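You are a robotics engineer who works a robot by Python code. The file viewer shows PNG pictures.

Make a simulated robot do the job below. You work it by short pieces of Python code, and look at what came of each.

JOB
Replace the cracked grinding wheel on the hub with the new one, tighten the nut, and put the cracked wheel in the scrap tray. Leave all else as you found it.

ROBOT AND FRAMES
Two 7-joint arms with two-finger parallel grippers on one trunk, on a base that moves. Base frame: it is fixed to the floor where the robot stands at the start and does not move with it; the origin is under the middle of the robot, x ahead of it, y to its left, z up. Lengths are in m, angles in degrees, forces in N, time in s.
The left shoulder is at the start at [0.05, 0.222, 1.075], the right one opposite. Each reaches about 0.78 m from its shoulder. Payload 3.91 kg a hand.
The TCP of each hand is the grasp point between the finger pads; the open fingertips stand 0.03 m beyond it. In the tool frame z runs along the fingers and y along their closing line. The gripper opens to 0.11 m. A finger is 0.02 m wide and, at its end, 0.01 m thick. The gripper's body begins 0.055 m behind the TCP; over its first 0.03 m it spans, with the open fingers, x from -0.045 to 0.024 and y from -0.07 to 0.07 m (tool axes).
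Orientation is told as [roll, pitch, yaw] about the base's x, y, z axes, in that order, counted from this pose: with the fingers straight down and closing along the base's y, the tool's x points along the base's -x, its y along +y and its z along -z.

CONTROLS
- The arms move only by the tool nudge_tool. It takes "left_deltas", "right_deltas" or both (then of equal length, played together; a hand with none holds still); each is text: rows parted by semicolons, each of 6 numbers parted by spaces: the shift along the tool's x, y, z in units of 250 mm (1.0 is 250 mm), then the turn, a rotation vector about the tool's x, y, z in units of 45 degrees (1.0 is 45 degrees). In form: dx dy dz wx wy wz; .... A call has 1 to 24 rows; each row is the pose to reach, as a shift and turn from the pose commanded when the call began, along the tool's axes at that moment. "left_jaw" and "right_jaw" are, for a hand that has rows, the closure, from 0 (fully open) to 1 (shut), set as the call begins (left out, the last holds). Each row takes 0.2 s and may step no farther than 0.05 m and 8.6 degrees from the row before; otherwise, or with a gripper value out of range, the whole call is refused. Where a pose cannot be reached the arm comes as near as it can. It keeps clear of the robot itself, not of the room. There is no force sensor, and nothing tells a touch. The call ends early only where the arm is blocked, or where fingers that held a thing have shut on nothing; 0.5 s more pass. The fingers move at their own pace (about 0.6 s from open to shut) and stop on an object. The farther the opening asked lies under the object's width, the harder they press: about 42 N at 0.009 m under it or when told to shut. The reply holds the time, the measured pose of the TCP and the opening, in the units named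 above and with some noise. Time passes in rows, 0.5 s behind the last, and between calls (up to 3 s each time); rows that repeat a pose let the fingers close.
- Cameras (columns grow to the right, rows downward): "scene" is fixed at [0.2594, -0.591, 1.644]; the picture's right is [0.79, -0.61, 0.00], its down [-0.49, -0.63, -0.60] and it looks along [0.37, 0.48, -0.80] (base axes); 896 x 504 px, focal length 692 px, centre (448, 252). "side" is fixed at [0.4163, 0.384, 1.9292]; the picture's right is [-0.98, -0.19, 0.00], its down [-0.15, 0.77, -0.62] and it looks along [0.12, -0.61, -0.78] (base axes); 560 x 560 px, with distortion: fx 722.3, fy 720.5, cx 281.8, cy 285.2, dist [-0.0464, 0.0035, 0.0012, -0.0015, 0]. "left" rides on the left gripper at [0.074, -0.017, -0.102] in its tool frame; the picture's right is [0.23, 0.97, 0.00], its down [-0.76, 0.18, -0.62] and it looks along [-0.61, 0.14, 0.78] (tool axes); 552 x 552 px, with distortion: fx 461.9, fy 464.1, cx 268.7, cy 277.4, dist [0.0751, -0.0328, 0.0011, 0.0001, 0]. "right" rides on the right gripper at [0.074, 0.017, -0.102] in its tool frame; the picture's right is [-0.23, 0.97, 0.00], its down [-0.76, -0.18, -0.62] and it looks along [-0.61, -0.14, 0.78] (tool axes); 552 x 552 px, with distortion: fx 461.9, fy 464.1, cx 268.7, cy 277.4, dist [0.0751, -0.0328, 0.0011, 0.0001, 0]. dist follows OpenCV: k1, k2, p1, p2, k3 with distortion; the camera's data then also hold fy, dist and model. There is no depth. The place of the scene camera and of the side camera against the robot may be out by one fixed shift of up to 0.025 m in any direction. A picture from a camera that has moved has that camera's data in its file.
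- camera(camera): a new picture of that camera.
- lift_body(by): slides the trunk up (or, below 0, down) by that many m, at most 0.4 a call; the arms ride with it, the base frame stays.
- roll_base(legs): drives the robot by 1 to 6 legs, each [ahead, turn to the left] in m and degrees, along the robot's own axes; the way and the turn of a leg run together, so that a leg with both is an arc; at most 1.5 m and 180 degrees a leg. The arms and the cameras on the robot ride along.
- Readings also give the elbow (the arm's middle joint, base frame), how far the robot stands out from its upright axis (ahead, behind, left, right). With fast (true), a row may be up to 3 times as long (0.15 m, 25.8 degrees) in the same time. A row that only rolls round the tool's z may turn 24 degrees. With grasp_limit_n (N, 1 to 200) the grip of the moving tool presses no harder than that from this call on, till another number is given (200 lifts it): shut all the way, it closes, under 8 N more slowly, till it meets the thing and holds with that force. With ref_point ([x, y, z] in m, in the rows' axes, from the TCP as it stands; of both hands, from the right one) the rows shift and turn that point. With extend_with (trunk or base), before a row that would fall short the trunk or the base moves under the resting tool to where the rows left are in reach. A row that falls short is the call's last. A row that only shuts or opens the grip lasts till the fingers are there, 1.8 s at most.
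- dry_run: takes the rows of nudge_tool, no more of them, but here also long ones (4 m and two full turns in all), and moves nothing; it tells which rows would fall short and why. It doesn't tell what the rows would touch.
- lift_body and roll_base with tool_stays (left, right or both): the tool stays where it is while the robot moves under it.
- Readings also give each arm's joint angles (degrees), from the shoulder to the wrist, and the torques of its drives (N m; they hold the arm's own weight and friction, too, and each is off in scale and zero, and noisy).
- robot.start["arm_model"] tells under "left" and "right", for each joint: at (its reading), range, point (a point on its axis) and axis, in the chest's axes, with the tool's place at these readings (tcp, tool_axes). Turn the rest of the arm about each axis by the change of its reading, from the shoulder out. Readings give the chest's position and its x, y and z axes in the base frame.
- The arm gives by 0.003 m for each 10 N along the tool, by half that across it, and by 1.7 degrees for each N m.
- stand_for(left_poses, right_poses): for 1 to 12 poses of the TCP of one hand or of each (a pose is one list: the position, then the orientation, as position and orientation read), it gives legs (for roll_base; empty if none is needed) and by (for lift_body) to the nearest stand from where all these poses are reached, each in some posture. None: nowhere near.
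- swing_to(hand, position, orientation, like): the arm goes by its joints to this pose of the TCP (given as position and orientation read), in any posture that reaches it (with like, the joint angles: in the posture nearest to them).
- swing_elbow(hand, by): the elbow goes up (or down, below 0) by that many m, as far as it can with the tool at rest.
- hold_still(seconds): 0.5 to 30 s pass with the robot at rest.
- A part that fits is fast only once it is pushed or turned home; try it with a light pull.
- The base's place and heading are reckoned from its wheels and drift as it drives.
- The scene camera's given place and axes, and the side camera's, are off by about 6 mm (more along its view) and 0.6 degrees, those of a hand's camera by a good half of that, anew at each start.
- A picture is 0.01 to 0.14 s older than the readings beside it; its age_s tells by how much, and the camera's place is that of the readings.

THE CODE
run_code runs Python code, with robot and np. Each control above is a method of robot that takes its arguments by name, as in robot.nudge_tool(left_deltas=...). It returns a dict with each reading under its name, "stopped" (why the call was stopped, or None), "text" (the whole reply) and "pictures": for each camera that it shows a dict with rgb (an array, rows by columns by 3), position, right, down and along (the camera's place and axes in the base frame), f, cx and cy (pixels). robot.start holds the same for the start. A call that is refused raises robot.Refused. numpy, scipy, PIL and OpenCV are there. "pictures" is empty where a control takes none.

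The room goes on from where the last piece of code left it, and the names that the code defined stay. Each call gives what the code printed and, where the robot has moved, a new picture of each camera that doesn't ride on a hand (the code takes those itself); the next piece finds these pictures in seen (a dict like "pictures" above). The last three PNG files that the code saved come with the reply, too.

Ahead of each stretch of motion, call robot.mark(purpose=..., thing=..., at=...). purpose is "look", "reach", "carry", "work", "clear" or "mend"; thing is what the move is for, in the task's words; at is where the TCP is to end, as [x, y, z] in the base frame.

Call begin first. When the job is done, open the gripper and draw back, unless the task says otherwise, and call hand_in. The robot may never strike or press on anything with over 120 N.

Request:
begin()

```text
The code runs in /workdir/runs/start0.
clock: 0.0
left_position: [0.4033, -0.0321, 1.1087]
left_orientation: [0.0, 0.0, 0.2]
left_finger_gap: 0.11
left_joint angles: [109.4, 3.3, -71.6, 75.1, 105.1, -113.0, 78.1]
left_joint torques: [11.27, 2.54, 6.11, -0.77, 0.11, -0.15, -0.05]
left_elbow: [0.3269, 0.2215, 1.1818]
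right_position: [0.3324, -0.3266, 1.1294]
right_orientation: [0.0, 0.0, 0.0]
right_finger_gap: 0.1101
right_joint angles: [-5.8, 125.2, 32.2, 105.3, -49.0, 100.7, -148.6]
right_joint torques: [5.32, 10.04, 4.64, -3.91, 0.08, 0.06, 0.04]
right_elbow: [0.0862, -0.4624, 1.2524]
trunk travel left (down, up): [-0.317, 0.165]
robot x, y, heading: [0.0008, -0.001, 0.1]
stands out: [0.447, 0.293, 0.293, 0.533]
chest position: [-0.0005, 0.0001, 1.0759]
chest axes: [[1.0, 0.0, 0.0], [0.0, 1.0, 0.0], [0.0, 0.0, 1.0]]
at 0 s; pictures: scene, side
```

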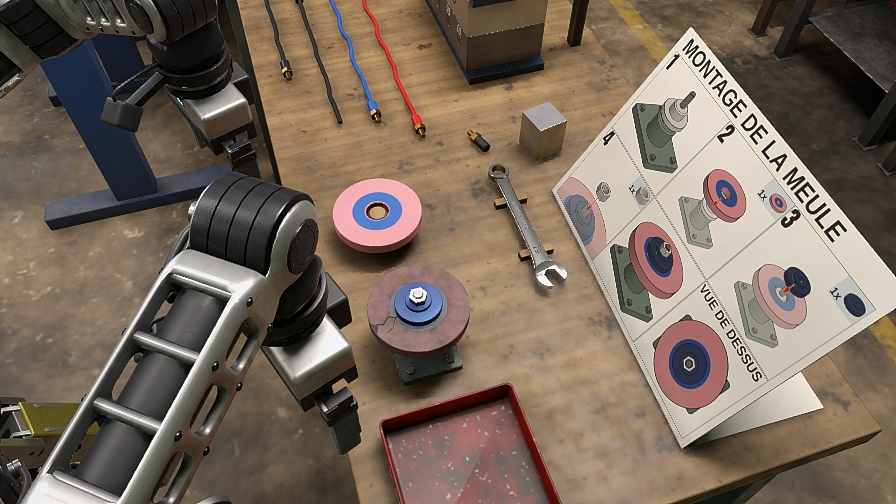

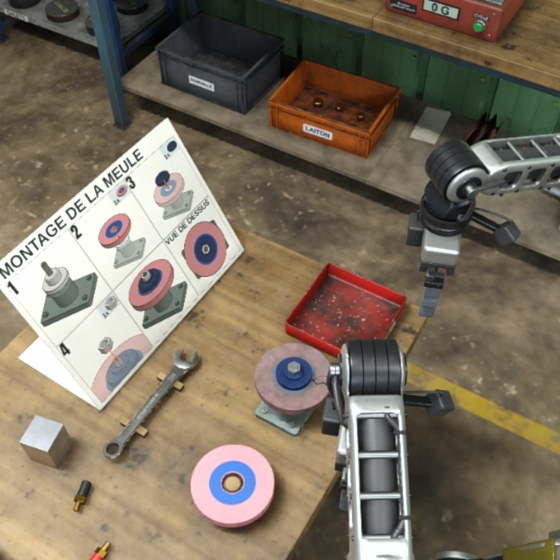

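```python
from PIL import Image
import cv2, json
print(robot.start.keys())
for k,v in robot.start.items():
    if k not in('pictures','text'): print(k,v)
P={}
for c in ['scene','side','left','right']:
    r=robot.camera(camera=c)
    P[c]=r['pictures'][c]
    print(c,{k:v for k,v in P[c].items() if k!='rgb'})
def crop(p,box,s,name):
    im=Image.fromarray(p['rgb'] if isinstance(p,dict) else p).crop(box)
    im=im.resize((int(im.width*s),int(im.height*s)),Image.LANCZOS); im.save(name); return im
crop(P['scene'],(540,20,896,460),2.5,'a.png')
Image.fromarray(np.hstack([P['left']['rgb'],P['right']['rgb']])).save('b.png')
crop(P['scene'],(310,140,600,400),4,'c.png')
```

```text
dict_keys(['stopped', 'text', 'clock', 'left_position', 'left_orientation', 'left_finger_gap', 'left_joint angles', 'left_joint torques', 'left_elbow', 'right_position', 'right_orientation', 'right_finger_gap', 'right_joint angles', 'right_joint torques', 'right_elbow', 'trunk travel left (down, up)', 'robot x, y, heading', 'stands out', 'chest position', 'chest axes', 'pictures', 'arm_model'])
stopped None
clock 0.0
left_position [0.4033, -0.0321, 1.1087]
left_orientation [0.0, 0.0, 0.2]
left_finger_gap 0.11
left_joint angles [109.4, 3.3, -71.6, 75.1, 105.1, -113.0, 78.1]
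left_joint torques [11.27, 2.54, 6.11, -0.77, 0.11, -0.15, -0.05]
left_elbow [0.3269, 0.2215, 1.1818]
right_position [0.3324, -0.3266, 1.1294]
right_orientation [0.0, 0.0, 0.0]
right_finger_gap 0.1101
right_joint angles [-5.8, 125.2, 32.2, 105.3, -49.0, 100.7, -148.6]
right_joint torques [5.32, 10.04, 4.64, -3.91, 0.08, 0.06, 0.04]
right_elbow [0.0862, -0.4624, 1.2524]
trunk travel left (down, up) [-0.317, 0.165]
robot x, y, heading [0.0008, -0.001, 0.1]
stands out [0.447, 0.293, 0.293, 0.533]
chest position [-0.0005, 0.0001, 1.0759]
chest axes [[1.0, 0.0, 0.0], [0.0, 1.0, 0.0], [0.0, 0.0, 1.0]]
arm_model {'left': {'at': [109.43, 3.32, -71.57, 75.13, 105.11, -113.01, 78.14], 'range': [[-66.0, 170.0], [-23.0, 147.0], [-147.0, 147.0], [2.0, 144.0], [-164.0, 164.0], [-115.0, 115.0], [-172.0, 172.0]], 'point': [[0.05, 0.1578, 0.0], [0.05, 0.2222, 0.0], [0.1341, 0.2274, 0.0297], [0.3291, 0.2206, 0.1052], [0.3651, 0.1435, 0.146], [0.4023, -0.0328, 0.2226], [0.4023, -0.0328, 0.1676]], 'axis': [[0.0, -1.0, 0.0], [-0.3327, 0.0, 0.943], [-0.9415, -0.058, -0.3321], [0.3329, -0.3156, -0.8886], [-0.1901, 0.9005, -0.391], [-0.9785, -0.2064, 0.0001], [0.0001, 0.0001, 1.0]], 'slides': [False, False, False, False, False, False, False], 'tcp': [0.4023, -0.0328, 0.0326], 'tool_axes': [[-1.0, -0.0009, 0.0001], [-0.0009, 1.0, -0.0001], [-0.0001, -0.0001, -1.0]]}, 'right': {'at': [-5.75, 125.15, 32.24, 105.34, -48.98, 100.67, -148.58], 'range': [[-66.0, 170.0], [-23.0, 147.0], [-147.0, 147.0], [2.0, 144.0], [-164.0, 164.0], [-115.0, 115.0], [-172.0, 172.0]], 'point': [[0.05, -0.1578, 0.0], [0.05, -0.2222, 0.0], [0.0552, -0.2952, 0.0511], [0.0849, -0.4594, 0.1775], [0.1679, -0.4263, 0.2074], [0.3321, -0.326, 0.2437], [0.3322, -0.3259, 0.1887]], 'axis': [[0.0, -1.0, 0.0], [-0.995, 0.0, 0.1002],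 [0.0577, -0.8176, 0.5728], [-0.4615, 0.487, 0.7415], [0.8385, 0.5125, 0.1852], [-0.5216, 0.8532, 0.0002], [0.0, 0.0002, -1.0]], 'slides': [False, False, False, False, False, False, False], 'tcp': [0.3322, -0.3259, 0.0537], 'tool_axes': [[-1.0, -0.0004, 0.0], [-0.0004, 1.0, 0.0002], [0.0, 0.0002, -1.0]]}}
scene {'position': array([ 0.2594, -0.591 ,  1.644 ]), 'right': array([ 0.7919, -0.6106,  0.    ]), 'down': array([-0.4873, -0.632 , -0.6026]), 'along': array([ 0.368 ,  0.4772, -0.798 ]), 'f': 692.4, 'cx': 448.0, 'cy': 252.0, 'age_s': 0.093}
side {'position': array([0.4163, 0.384 , 1.9292]), 'right': array([-0.9819, -0.1896,  0.    ]), 'down': array([-0.1484,  0.7683, -0.6226]), 'along': array([ 0.1181, -0.6113, -0.7825]), 'f': 722.3, 'cx': 281.8, 'cy': 285.2, 'fy': 720.5, 'dist': array([-0.0464,  0.0035,  0.0012, -0.0015,  0.    ]), 'model': 'radial', 'age_s': 0.102}
left {'position': array([ 0.3277, -0.0503,  1.2101]), 'right': array([-2.273e-01,  9.738e-01, -5.000e-04]), 'down': array([0.7614, 0.1781, 0.6234]), 'along': array([ 0.6072,  0.1414, -0.782 ]), 'f': 461.9, 'cx': 268.7, 'cy': 277.4, 'fy': 464.1, 'dist': array([ 0.0751, -0.0328,  0.0011,  0.0001,  0.    ]), 'model': 'radial', 'age_s': 0.102}
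right {'position': array([ 0.2587, -0.3086,  1.2307]), 'right': array([2.280e-01, 9.736e-01, 7.000e-04]), 'down': array([ 0.7623, -0.179 ,  0.622 ]), 'along': array([ 0.6058, -0.1413, -0.783 ]), 'f': 461.9, 'cx': 268.7, 'cy': 277.4, 'fy': 464.1, 'dist': array([ 0.0751, -0.0328,  0.0011,  0.0001,  0.    ]), 'model': 'radial', 'age_s': 0.114}
at 0 s; pictures: a.png, b.png, c.png
```

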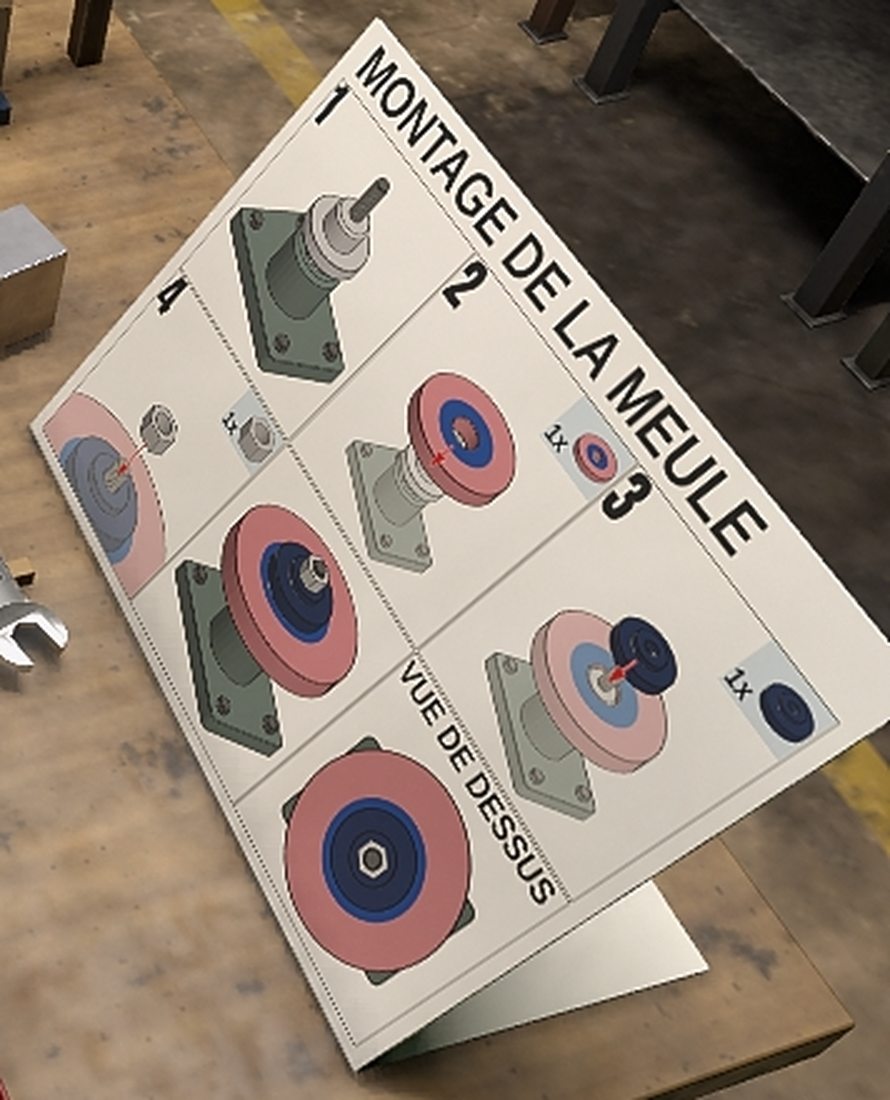

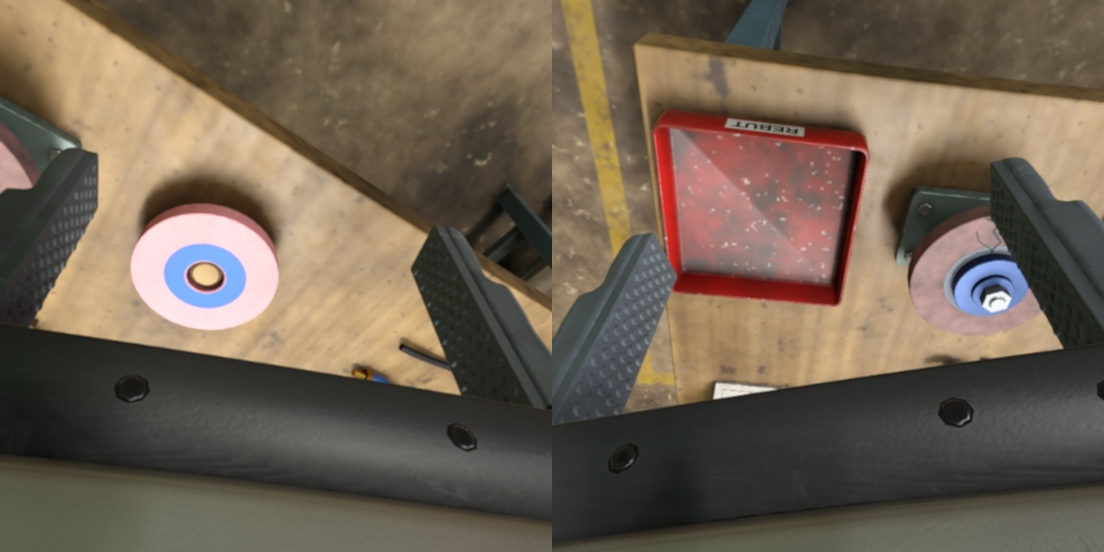

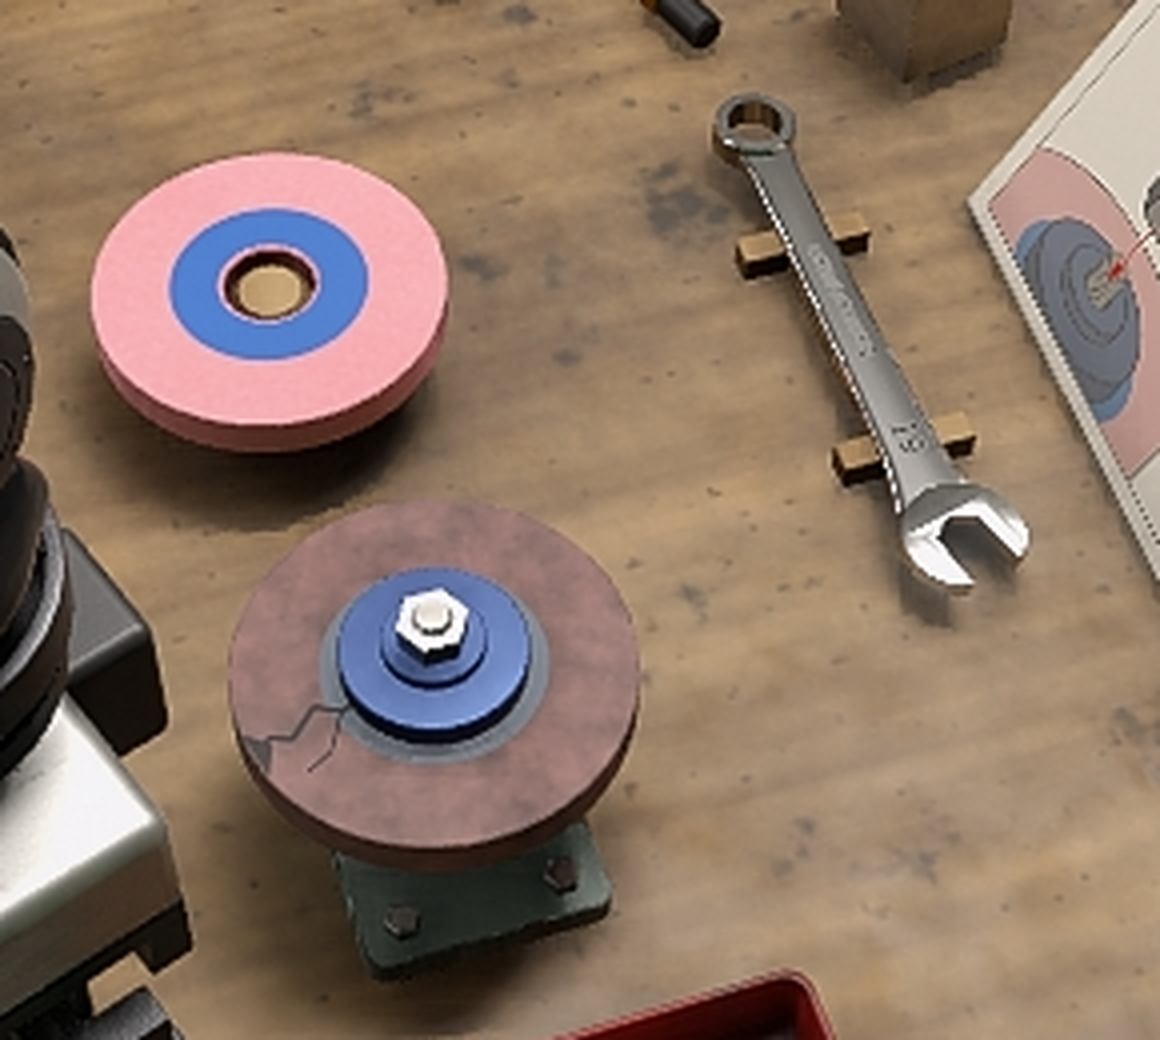

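```python
def avgpic(c,n=6):
    ps=[robot.camera(camera=c)['pictures'][c] for _ in range(n)]
    p=dict(ps[0]); p['rgb']=np.mean([q['rgb'].astype(float) for q in ps],0).round().astype(np.uint8)
    for k in ['position','right','down','along']: p[k]=np.mean([q[k] for q in ps],0)
    return p
def Kd(p):
    K=np.array([[p['f'],0,p['cx']],[0,p.get('fy',p['f']),p['cy']],[0,0,1.]]); d=np.array(p.get('dist',np.zeros(5)),float); return K,d
def Rc(p): return np.array([p['right'],p['down'],p['along']])
def ray(p,u,v):
    K,d=Kd(p); n=cv2.undistortPoints(np.array([[[u,v]]],float),K,d)[0,0]
    r=Rc(p).T@np.array([n[0],n[1],1.]); return np.array(p['position']),r/np.linalg.norm(r)
def proj(p,X):
    X=np.atleast_2d(np.array(X,float)); K,d=Kd(p); c=(X-p['position'])@Rc(p).T
    return cv2.projectPoints(c,np.zeros(3),np.zeros(3),K,d)[0][:,0]
def onz(p,u,v,z):
    o,r=ray(p,u,v); return o+r*(z-o[2])/r[2]
def tri(*obs):
    A=np.zeros((3,3));b=np.zeros(3);rs=[]
    for p,u,v in obs:
        o,r=ray(p,u,v);M=np.eye(3)-np.outer(r,r);A+=M;b+=M@o;rs.append((o,M))
    X=np.linalg.solve(A,b); return X.round(4),[round(float(np.linalg.norm(M@(X-o))),4) for o,M in rs]
np.set_printoptions(precision=4,suppress=True)
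r=robot.camera(camera='scene'); print(r['text'])
for c in P: P[c]=avgpic(c)
P0=dict(P)
r=robot.camera(camera='scene'); print(r['text'])
crop(P['side'],(90,320,350,540),4,'a.png')
crop(P['right'],(330,170,530,370),5,'b.png')
crop(P['left'],(110,170,310,370),5,'c.png')
```

```text
taken
taken
at 0 s; pictures: a.png, b.png, c.png
```

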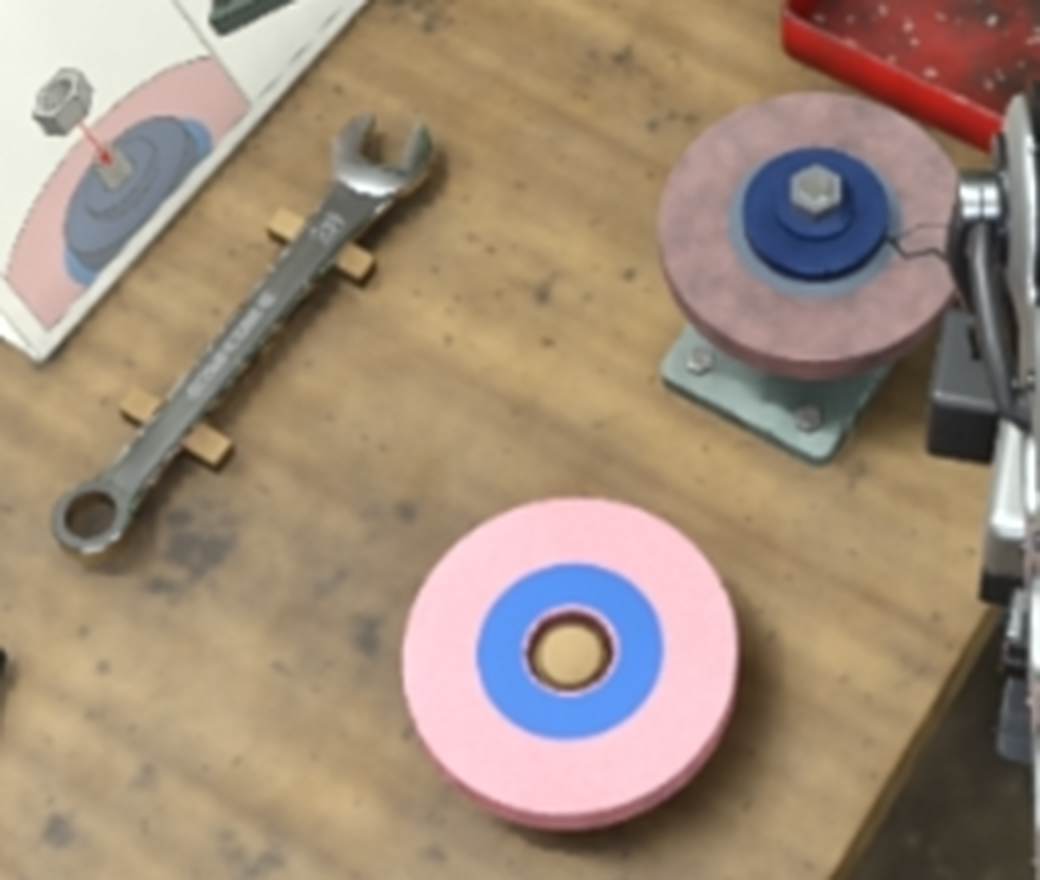

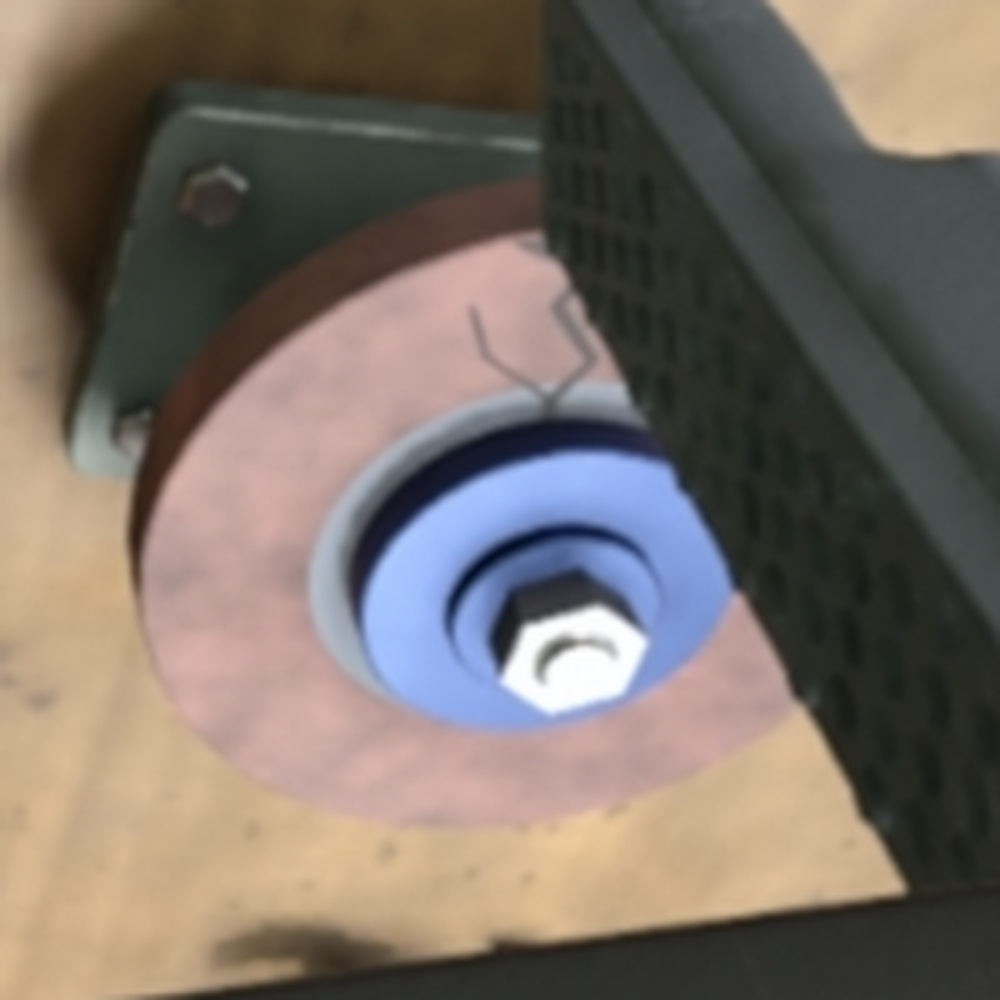

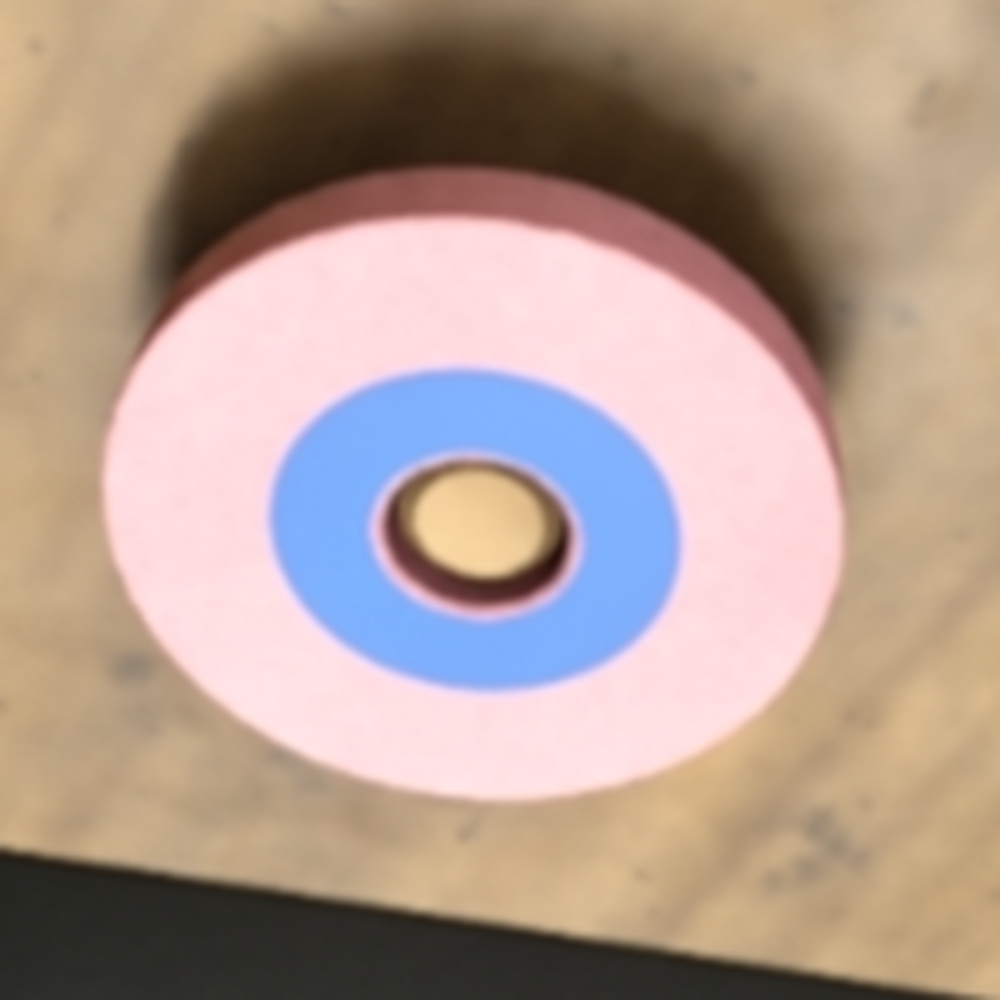

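```python
S=lambda X,Y:(P0['scene'],310+X/4,140+Y/4)
D=lambda X,Y:(P0['side'],90+X/4,320+Y/4)
Rr=lambda X,Y:(P0['right'],330+X/5,170+Y/5)
L=lambda X,Y:(P0['left'],110+X/5,170+Y/5)
print('stud top',tri(S(432,615),D(816,183)),tri(S(432,615),Rr(583,675)),tri(D(816,183),Rr(583,675)))
print('new wheel',tri(S(270,285),D(570,651)),tri(S(270,285),L(477,535)),tri(D(570,651),L(477,535)))
print('ring',tri(S(755,122),D(90,515)))
print('jaw',tri(S(962,520),D(380,165)))
print('crack fork',tri(S(343,708),D(893,240)),tri(S(343,708),Rr(549,400)))
print('bolt',tri(S(400,918),Rr(213,198)))
print('tray corners',tri((P0['scene'],511,383),(P0['side'],286,320)),tri((P0['scene'],511,383),(P0['right'],288,305)))
print('tray corners',tri((P0['scene'],380,421),(P0['right'],317,148)))
print('tray corners',tri((P0['side'],330,264),(P0['right'],119,290)),tri((P0['side'],407,296),(P0['right'],102,127)))
print('table corner',tri((P0['scene'],682,447),(P0['side'],245,250)),tri((P0['scene'],552,191),(P0['side'],100,410)))
```

```text
stud top (array([ 0.5096, -0.2127,  0.9657]), [0.0027, 0.0027]) (array([ 0.4923, -0.2359,  0.9985]), [0.0048, 0.0048]) (array([ 0.5184, -0.2249,  0.9592]), [0.008, 0.008])
new wheel (array([ 0.5689, -0.0315,  0.9038]), [0.0027, 0.0027]) (array([ 0.5576, -0.0478,  0.9266]), [0.0009, 0.0009]) (array([ 0.5764, -0.0415,  0.8977]), [0.0072, 0.0072])
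ring (array([ 0.7704, -0.059 ,  0.8809]), [0.0032, 0.0032])
jaw (array([ 0.7059, -0.2418,  0.8768]), [0.0008, 0.0008])
crack fork (array([ 0.478 , -0.2088,  0.9396]), [0.0022, 0.0022]) (array([ 0.461 , -0.2347,  0.9787]), [0.0048, 0.0048])
bolt (array([ 0.4505, -0.2714,  0.9268]), [0.0021, 0.0021])
tray corners (array([ 0.5469, -0.3445,  0.8985]), [0.003, 0.003]) (array([ 0.5331, -0.3535,  0.9228]), [0.0017, 0.0017])
tray corners (array([ 0.3869, -0.3055,  0.9386]), [0.0004, 0.0004])
tray corners (array([ 0.4959, -0.5018,  0.8939]), [0.0078, 0.0078]) (array([ 0.3493, -0.4498,  0.8948]), [0.0073, 0.0073])
table corner (array([ 0.6617, -0.517 ,  0.8675]), [0.0022, 0.0022]) (array([ 0.8192, -0.1287,  0.8635]), [0.0039, 0.0039])
at 0 s; pictures: none, as the robot has not moved
```

```python
from scipy.optimize import least_squares
from scipy.spatial.transform import Rotation as Rot
def o_(t): 
    for k in P0:
        if t[0] is P0[k]: return (k,t[1],t[2])
pts={
'stud':[o_(S(432,615)),o_(D(816,183)),o_(Rr(583,675))],
'new':[o_(S(270,285)),o_(D(570,651)),o_(L(477,535))],
'ring':[o_(S(755,122)),o_(D(90,515))],
'fork':[o_(S(343,708)),o_(D(893,240)),o_(Rr(549,400))],
'bolt':[o_(S(400,918)),o_(Rr(213,198))],
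't1':[('scene',511,383),('side',286,320),('right',288,305)],
't2':[('scene',380,421),('right',317,148)],
't3':[('side',330,264),('right',119,290)],
't4':[('side',407,296),('right',102,127)],
'c1':[('scene',682,447),('side',245,250)],
'c2':[('scene',552,191),('side',100,410)],
'c3':[('scene',691,27),('side',167,117)],
}
cams=['scene','side','left','right']
def adj(p,dt,dr):
    q=dict(p); q['position']=np.array(p['position'])+dt; R=Rot.from_rotvec(dr).as_matrix()
    for k in ['right','down','along']: q[k]=R@p[k]
    return q
names=list(pts)
X0=np.array([tri(*[(P0[c],u,v) for c,u,v in pts[n]])[0] for n in names])
def mk(x):
    return {c:adj(P0[c],x[3+6*i:6+6*i]+(x[:3] if i<2 else 0),x[6+6*i:9+6*i]) for i,c in enumerate(cams)}
def res(x):
    C=mk(x);X=x[27:].reshape(-1,3);r=[]
    for n,Xi in zip(names,X):
        for c,u,v in pts[n]: r+=list((proj(C[c],Xi)[0]-[u,v])/(1.5 if n[0] in 'tc' else .5))
    r+=list(x[:3]/.014)
    for i in range(4): r+=list(x[3+6*i:6+6*i]/(.004 if i<2 else .002))+list(x[6+6*i:9+6*i]/np.radians(.35 if i<2 else .2))
    return np.array(r)
s=least_squares(res,np.r_[np.zeros(27),X0.ravel()])
print(s.cost,s.x[:3]);print(s.x[3:27].reshape(4,6))
cov=np.linalg.inv(s.jac.T@s.jac);sd=np.sqrt(np.diag(cov))[27:].reshape(-1,3)
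for n,X,e in zip(names,s.x[27:].reshape(-1,3),sd): print(n,X,e)
C=mk(s.x)
def ortho(p,z,xr,yr,res=.001):
    xs=np.arange(xr[1],xr[0],-res);ys=np.arange(yr[1],yr[0],-res)
    Y,X=np.meshgrid(ys,xs);W=np.c_[X.ravel(),Y.ravel(),np.full(X.size,z)]
    c=(W-p['position'])@Rc(p).T;K,d=Kd(p);x=c[:,0]/c[:,2];y=c[:,1]/c[:,2];r2=x*x+y*y;f=1+d[0]*r2+d[1]*r2**2
    u=K[0,0]*(x*f+2*d[2]*x*y+d[3]*(r2+2*x*x))+K[0,2];v=K[1,1]*(y*f+d[2]*(r2+2*y*y)+2*d[3]*x*y)+K[1,2]
    u[(r2>1.2)|(c[:,2]<0)]=-9
    return cv2.remap(p['rgb'],(u-.5).reshape(X.shape).astype('f4'),(v-.5).reshape(X.shape).astype('f4'),cv2.INTER_CUBIC)
z=s.x[27:].reshape(-1,3)[names.index('c1'),2]
Image.fromarray(np.vstack([np.hstack([ortho(C[c],z,(.3,.9),(-.6,.2)) for c in cs]) for cs in (cams[:2],cams[2:])])).save('a.png')
```

```text
10.776517544083863 [ 0.0092 -0.0212  0.0022]
[[ 0.0023 -0.0025  0.0044  0.0008  0.0009 -0.0011]
 [-0.0015  0.0008 -0.0043  0.0049 -0.0026  0.0001]
 [ 0.0007 -0.0001  0.0006 -0.0001 -0.0011 -0.0001]
 [-0.0009  0.0005 -0.0006  0.0006  0.0014 -0.0004]]
stud [ 0.5225 -0.2292  0.9613] [0.0033 0.0018 0.0035]
new [ 0.5817 -0.0474  0.9007] [0.0036 0.002  0.0043]
ring [ 0.7845 -0.0757  0.8775] [0.0049 0.0022 0.005 ]
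fork [ 0.4906 -0.2259  0.9337] [0.0032 0.0018 0.0038]
bolt [ 0.4793 -0.2662  0.8745] [0.0032 0.002  0.0048]
t1 [ 0.5609 -0.3607  0.8876] [0.0039 0.0024 0.0048]
t2 [ 0.4088 -0.3042  0.8844] [0.0033 0.0022 0.0064]
t3 [ 0.5051 -0.5136  0.885 ] [0.005  0.0052 0.0075]
t4 [ 0.355  -0.4577  0.8882] [0.0034 0.0053 0.0102]
c1 [ 0.6776 -0.5383  0.8577] [0.0052 0.0036 0.0067]
c2 [ 0.8338 -0.146   0.8591] [0.0058 0.0028 0.0061]
c3 [ 0.7174 -0.3557  1.3173] [0.0046 0.003  0.0037]
at 0 s; pictures: a.png
```

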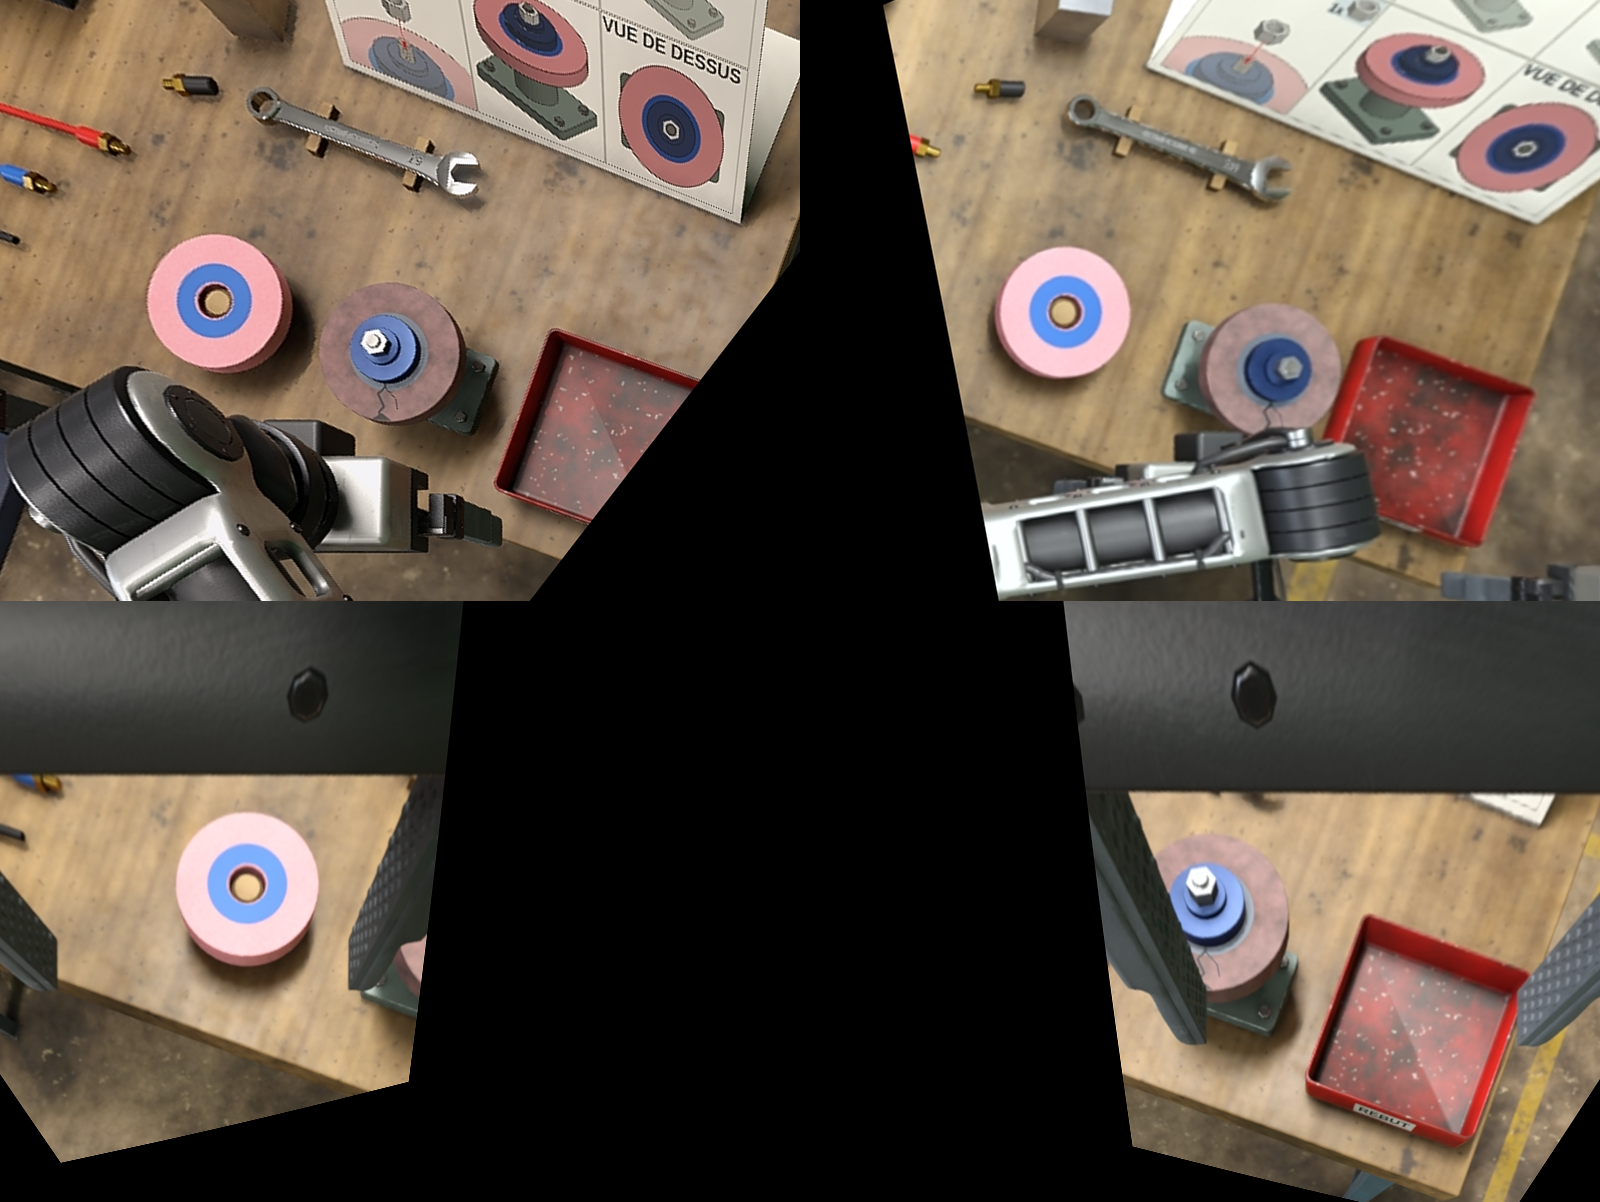

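```python
pts.pop('c3'); names=list(pts)
X0=np.array([tri(*[(P0[c],u,v) for c,u,v in pts[n]])[0] for n in names])
s=least_squares(res,np.r_[np.zeros(27),X0.ravel()]); C=mk(s.x); print(s.cost,s.x[:3])
for n,X in zip(names,s.x[27:].reshape(-1,3)): print(n,X)
# card rectified
src=np.float32([[691,27],[935,283],[682,447],[552,191]]);dst=np.float32([[0,0],[1200,0],[1200,850],[0,850]])
Image.fromarray(cv2.warpPerspective(P0['scene']['rgb'],cv2.getPerspectiveTransform(src,dst),(1200,850),flags=cv2.INTER_CUBIC)).save('a.png')
Image.fromarray(np.vstack([ortho(C[c],0.877,(.68,.82),(-.30,-.04),.0002) for c in ['scene','side']])).save('b.png')
a=crop(P0['scene'],(240,260,400,470),4,'t.png');b=crop(P0['side'],(380,130,540,340),4,'t.png');c=crop(P0['scene'],(90,0,280,210),4,'t.png')
import os; os.remove('t.png')
Image.fromarray(np.hstack([a,b,c])).save('c.png')
```

```text
6.12692187196362 [ 0.0095 -0.0167  0.0012]
stud [ 0.5211 -0.2295  0.9636]
new [ 0.5806 -0.0478  0.9009]
ring [ 0.7831 -0.0756  0.8777]
fork [ 0.4894 -0.2262  0.9362]
bolt [ 0.4785 -0.2662  0.8772]
t1 [ 0.5591 -0.3599  0.8912]
t2 [ 0.4085 -0.304   0.8871]
t3 [ 0.5034 -0.5114  0.8895]
t4 [ 0.3535 -0.4541  0.8967]
c1 [ 0.6747 -0.5358  0.8632]
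c2 [ 0.8321 -0.1455  0.86  ]
at 0 s; pictures: a.png, b.png
```

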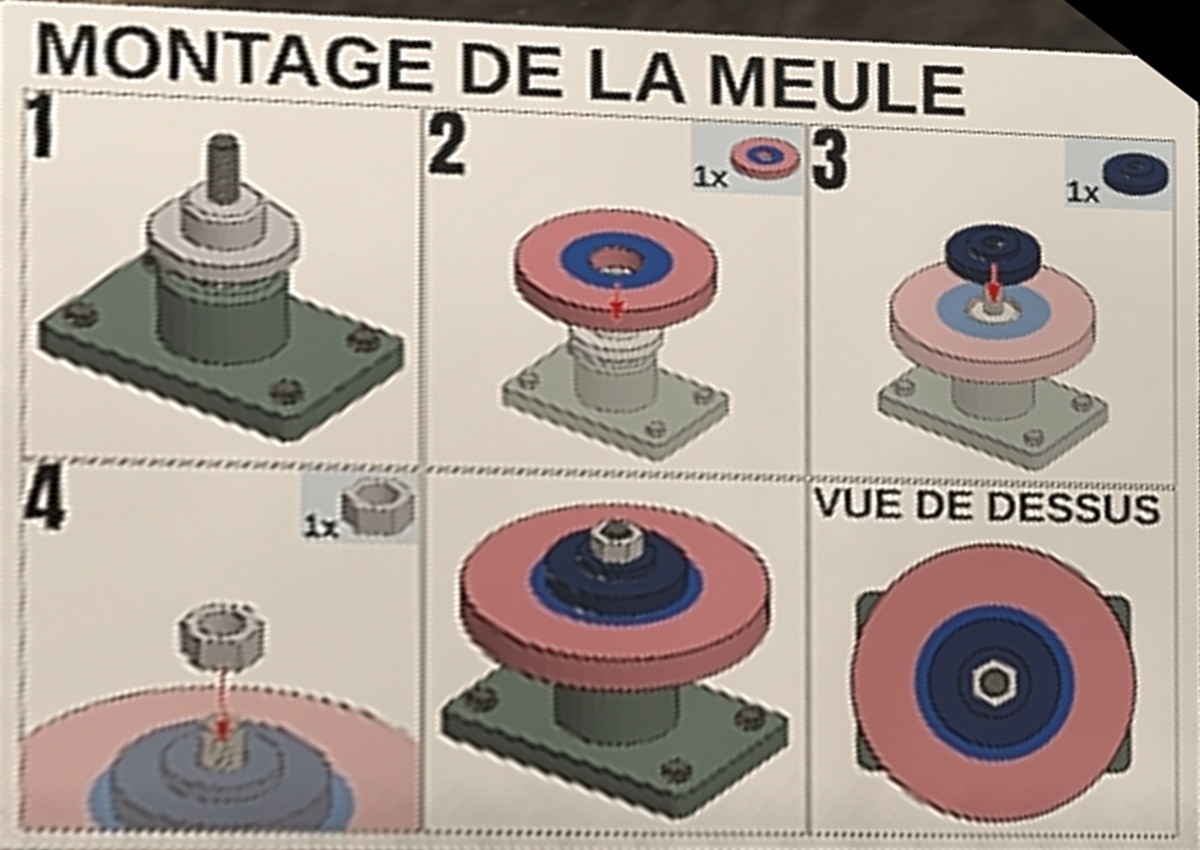

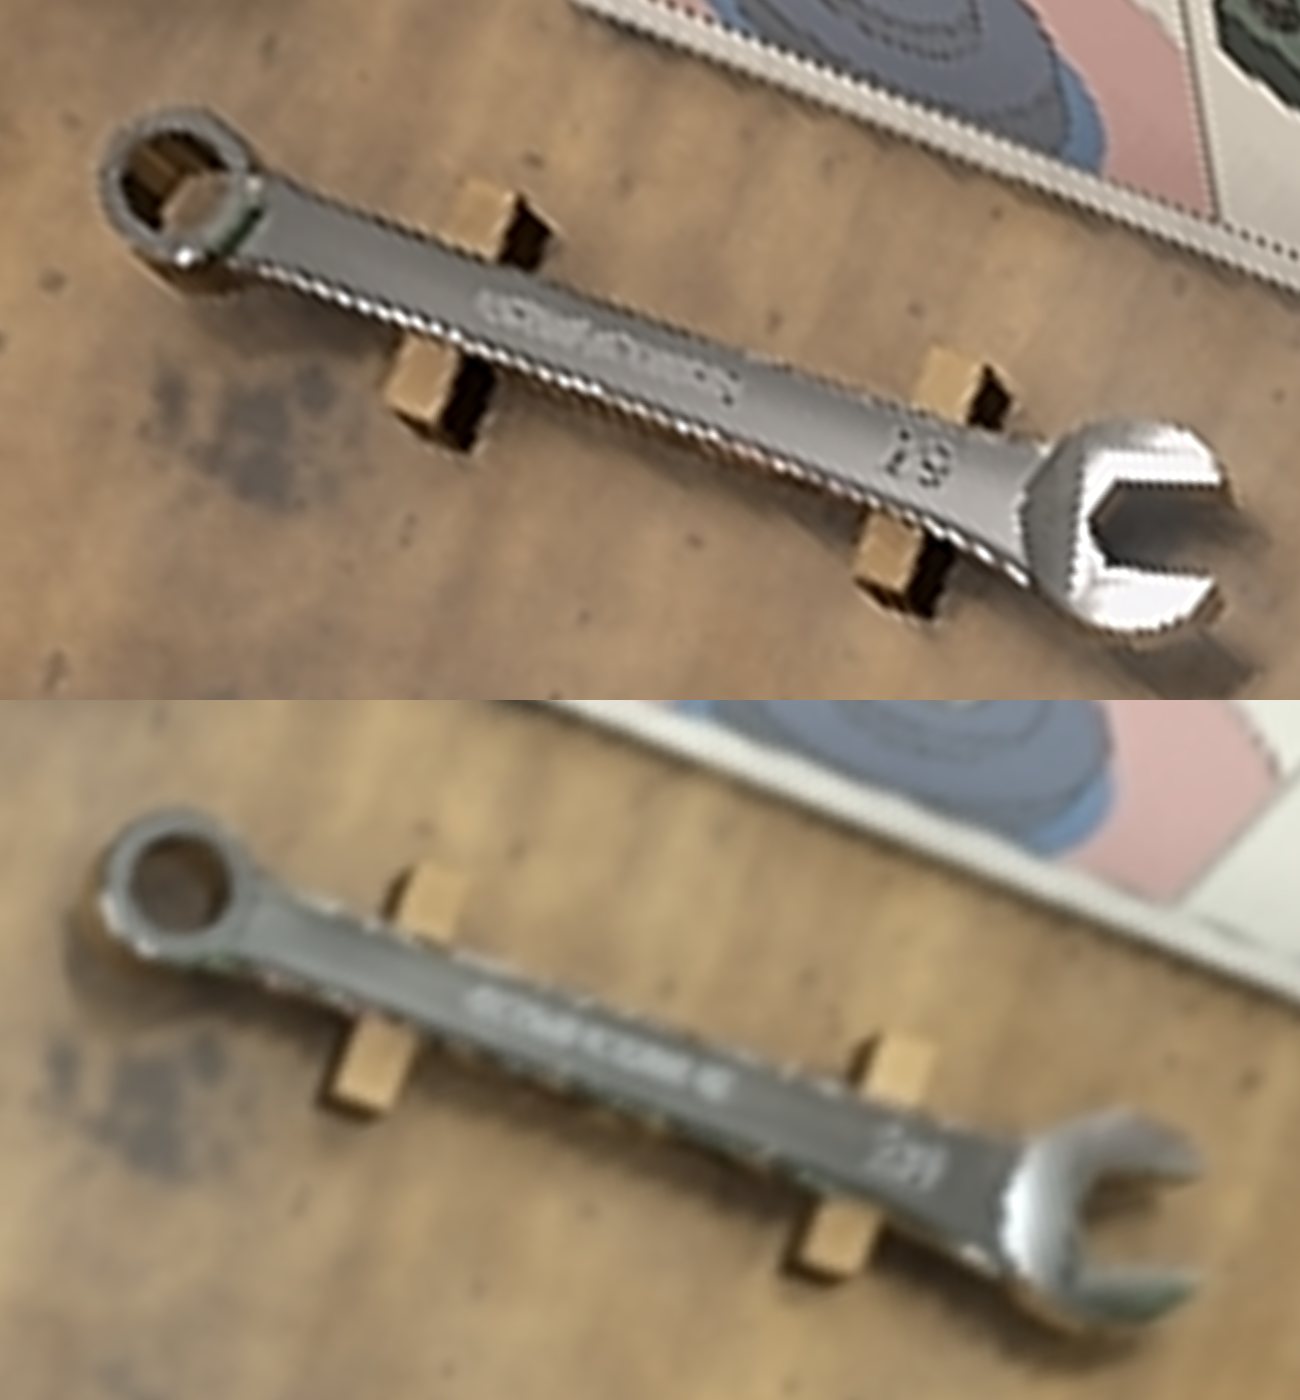

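```python
def cr(p,box,s):
    im=Image.fromarray(p['rgb'] if isinstance(p,dict) else p).crop(box)
    return np.array(im.resize((int(im.width*s),int(im.height*s)),Image.LANCZOS))
def sv(a,n): Image.fromarray(np.asarray(a)).save(n)
sv(np.hstack([cr(P0['scene'],(240,260,400,470),3.5),cr(P0['side'],(380,130,540,340),3.5),cr(P0['scene'],(90,0,280,210),3.5)]),'a.png')
sv(np.hstack([cr(P0['scene'],(620,75,720,185),7),cr(P0['side'],(20,240,120,350),7)]),'b.png')
sv(np.hstack([cr(P0['scene'],(0,254,380,504),2.5),cr(P0['side'],(280,310,560,560),2.5)]),'c.png')
print(robot.stand_for(left_poses=[[0.755,-0.155,0.892,0,0,70],[0.56,-0.11,0.975,0,0,70]],right_poses=[[0.521,-0.23,0.98,0,0,0]])['text'])
print(robot.stand_for(left_poses=[[0.755,-0.155,0.892,0,0,-110],[0.56,-0.11,0.975,0,0,-110]],right_poses=[[0.521,-0.23,0.98,0,0,0],[0.46,-0.21,0.928,90,0,71]])['text'])
```

```text
legs: [[0.0, -14.0], [0.3092, 0.0], [0.0, -1.0]]
by: 0.0
legs: [[0.0, -14.0], [0.3092, 0.0], [0.0, -1.0]]
by: 0.0
at 0 s; pictures: scene, side, a.png, b.png, c.png
```

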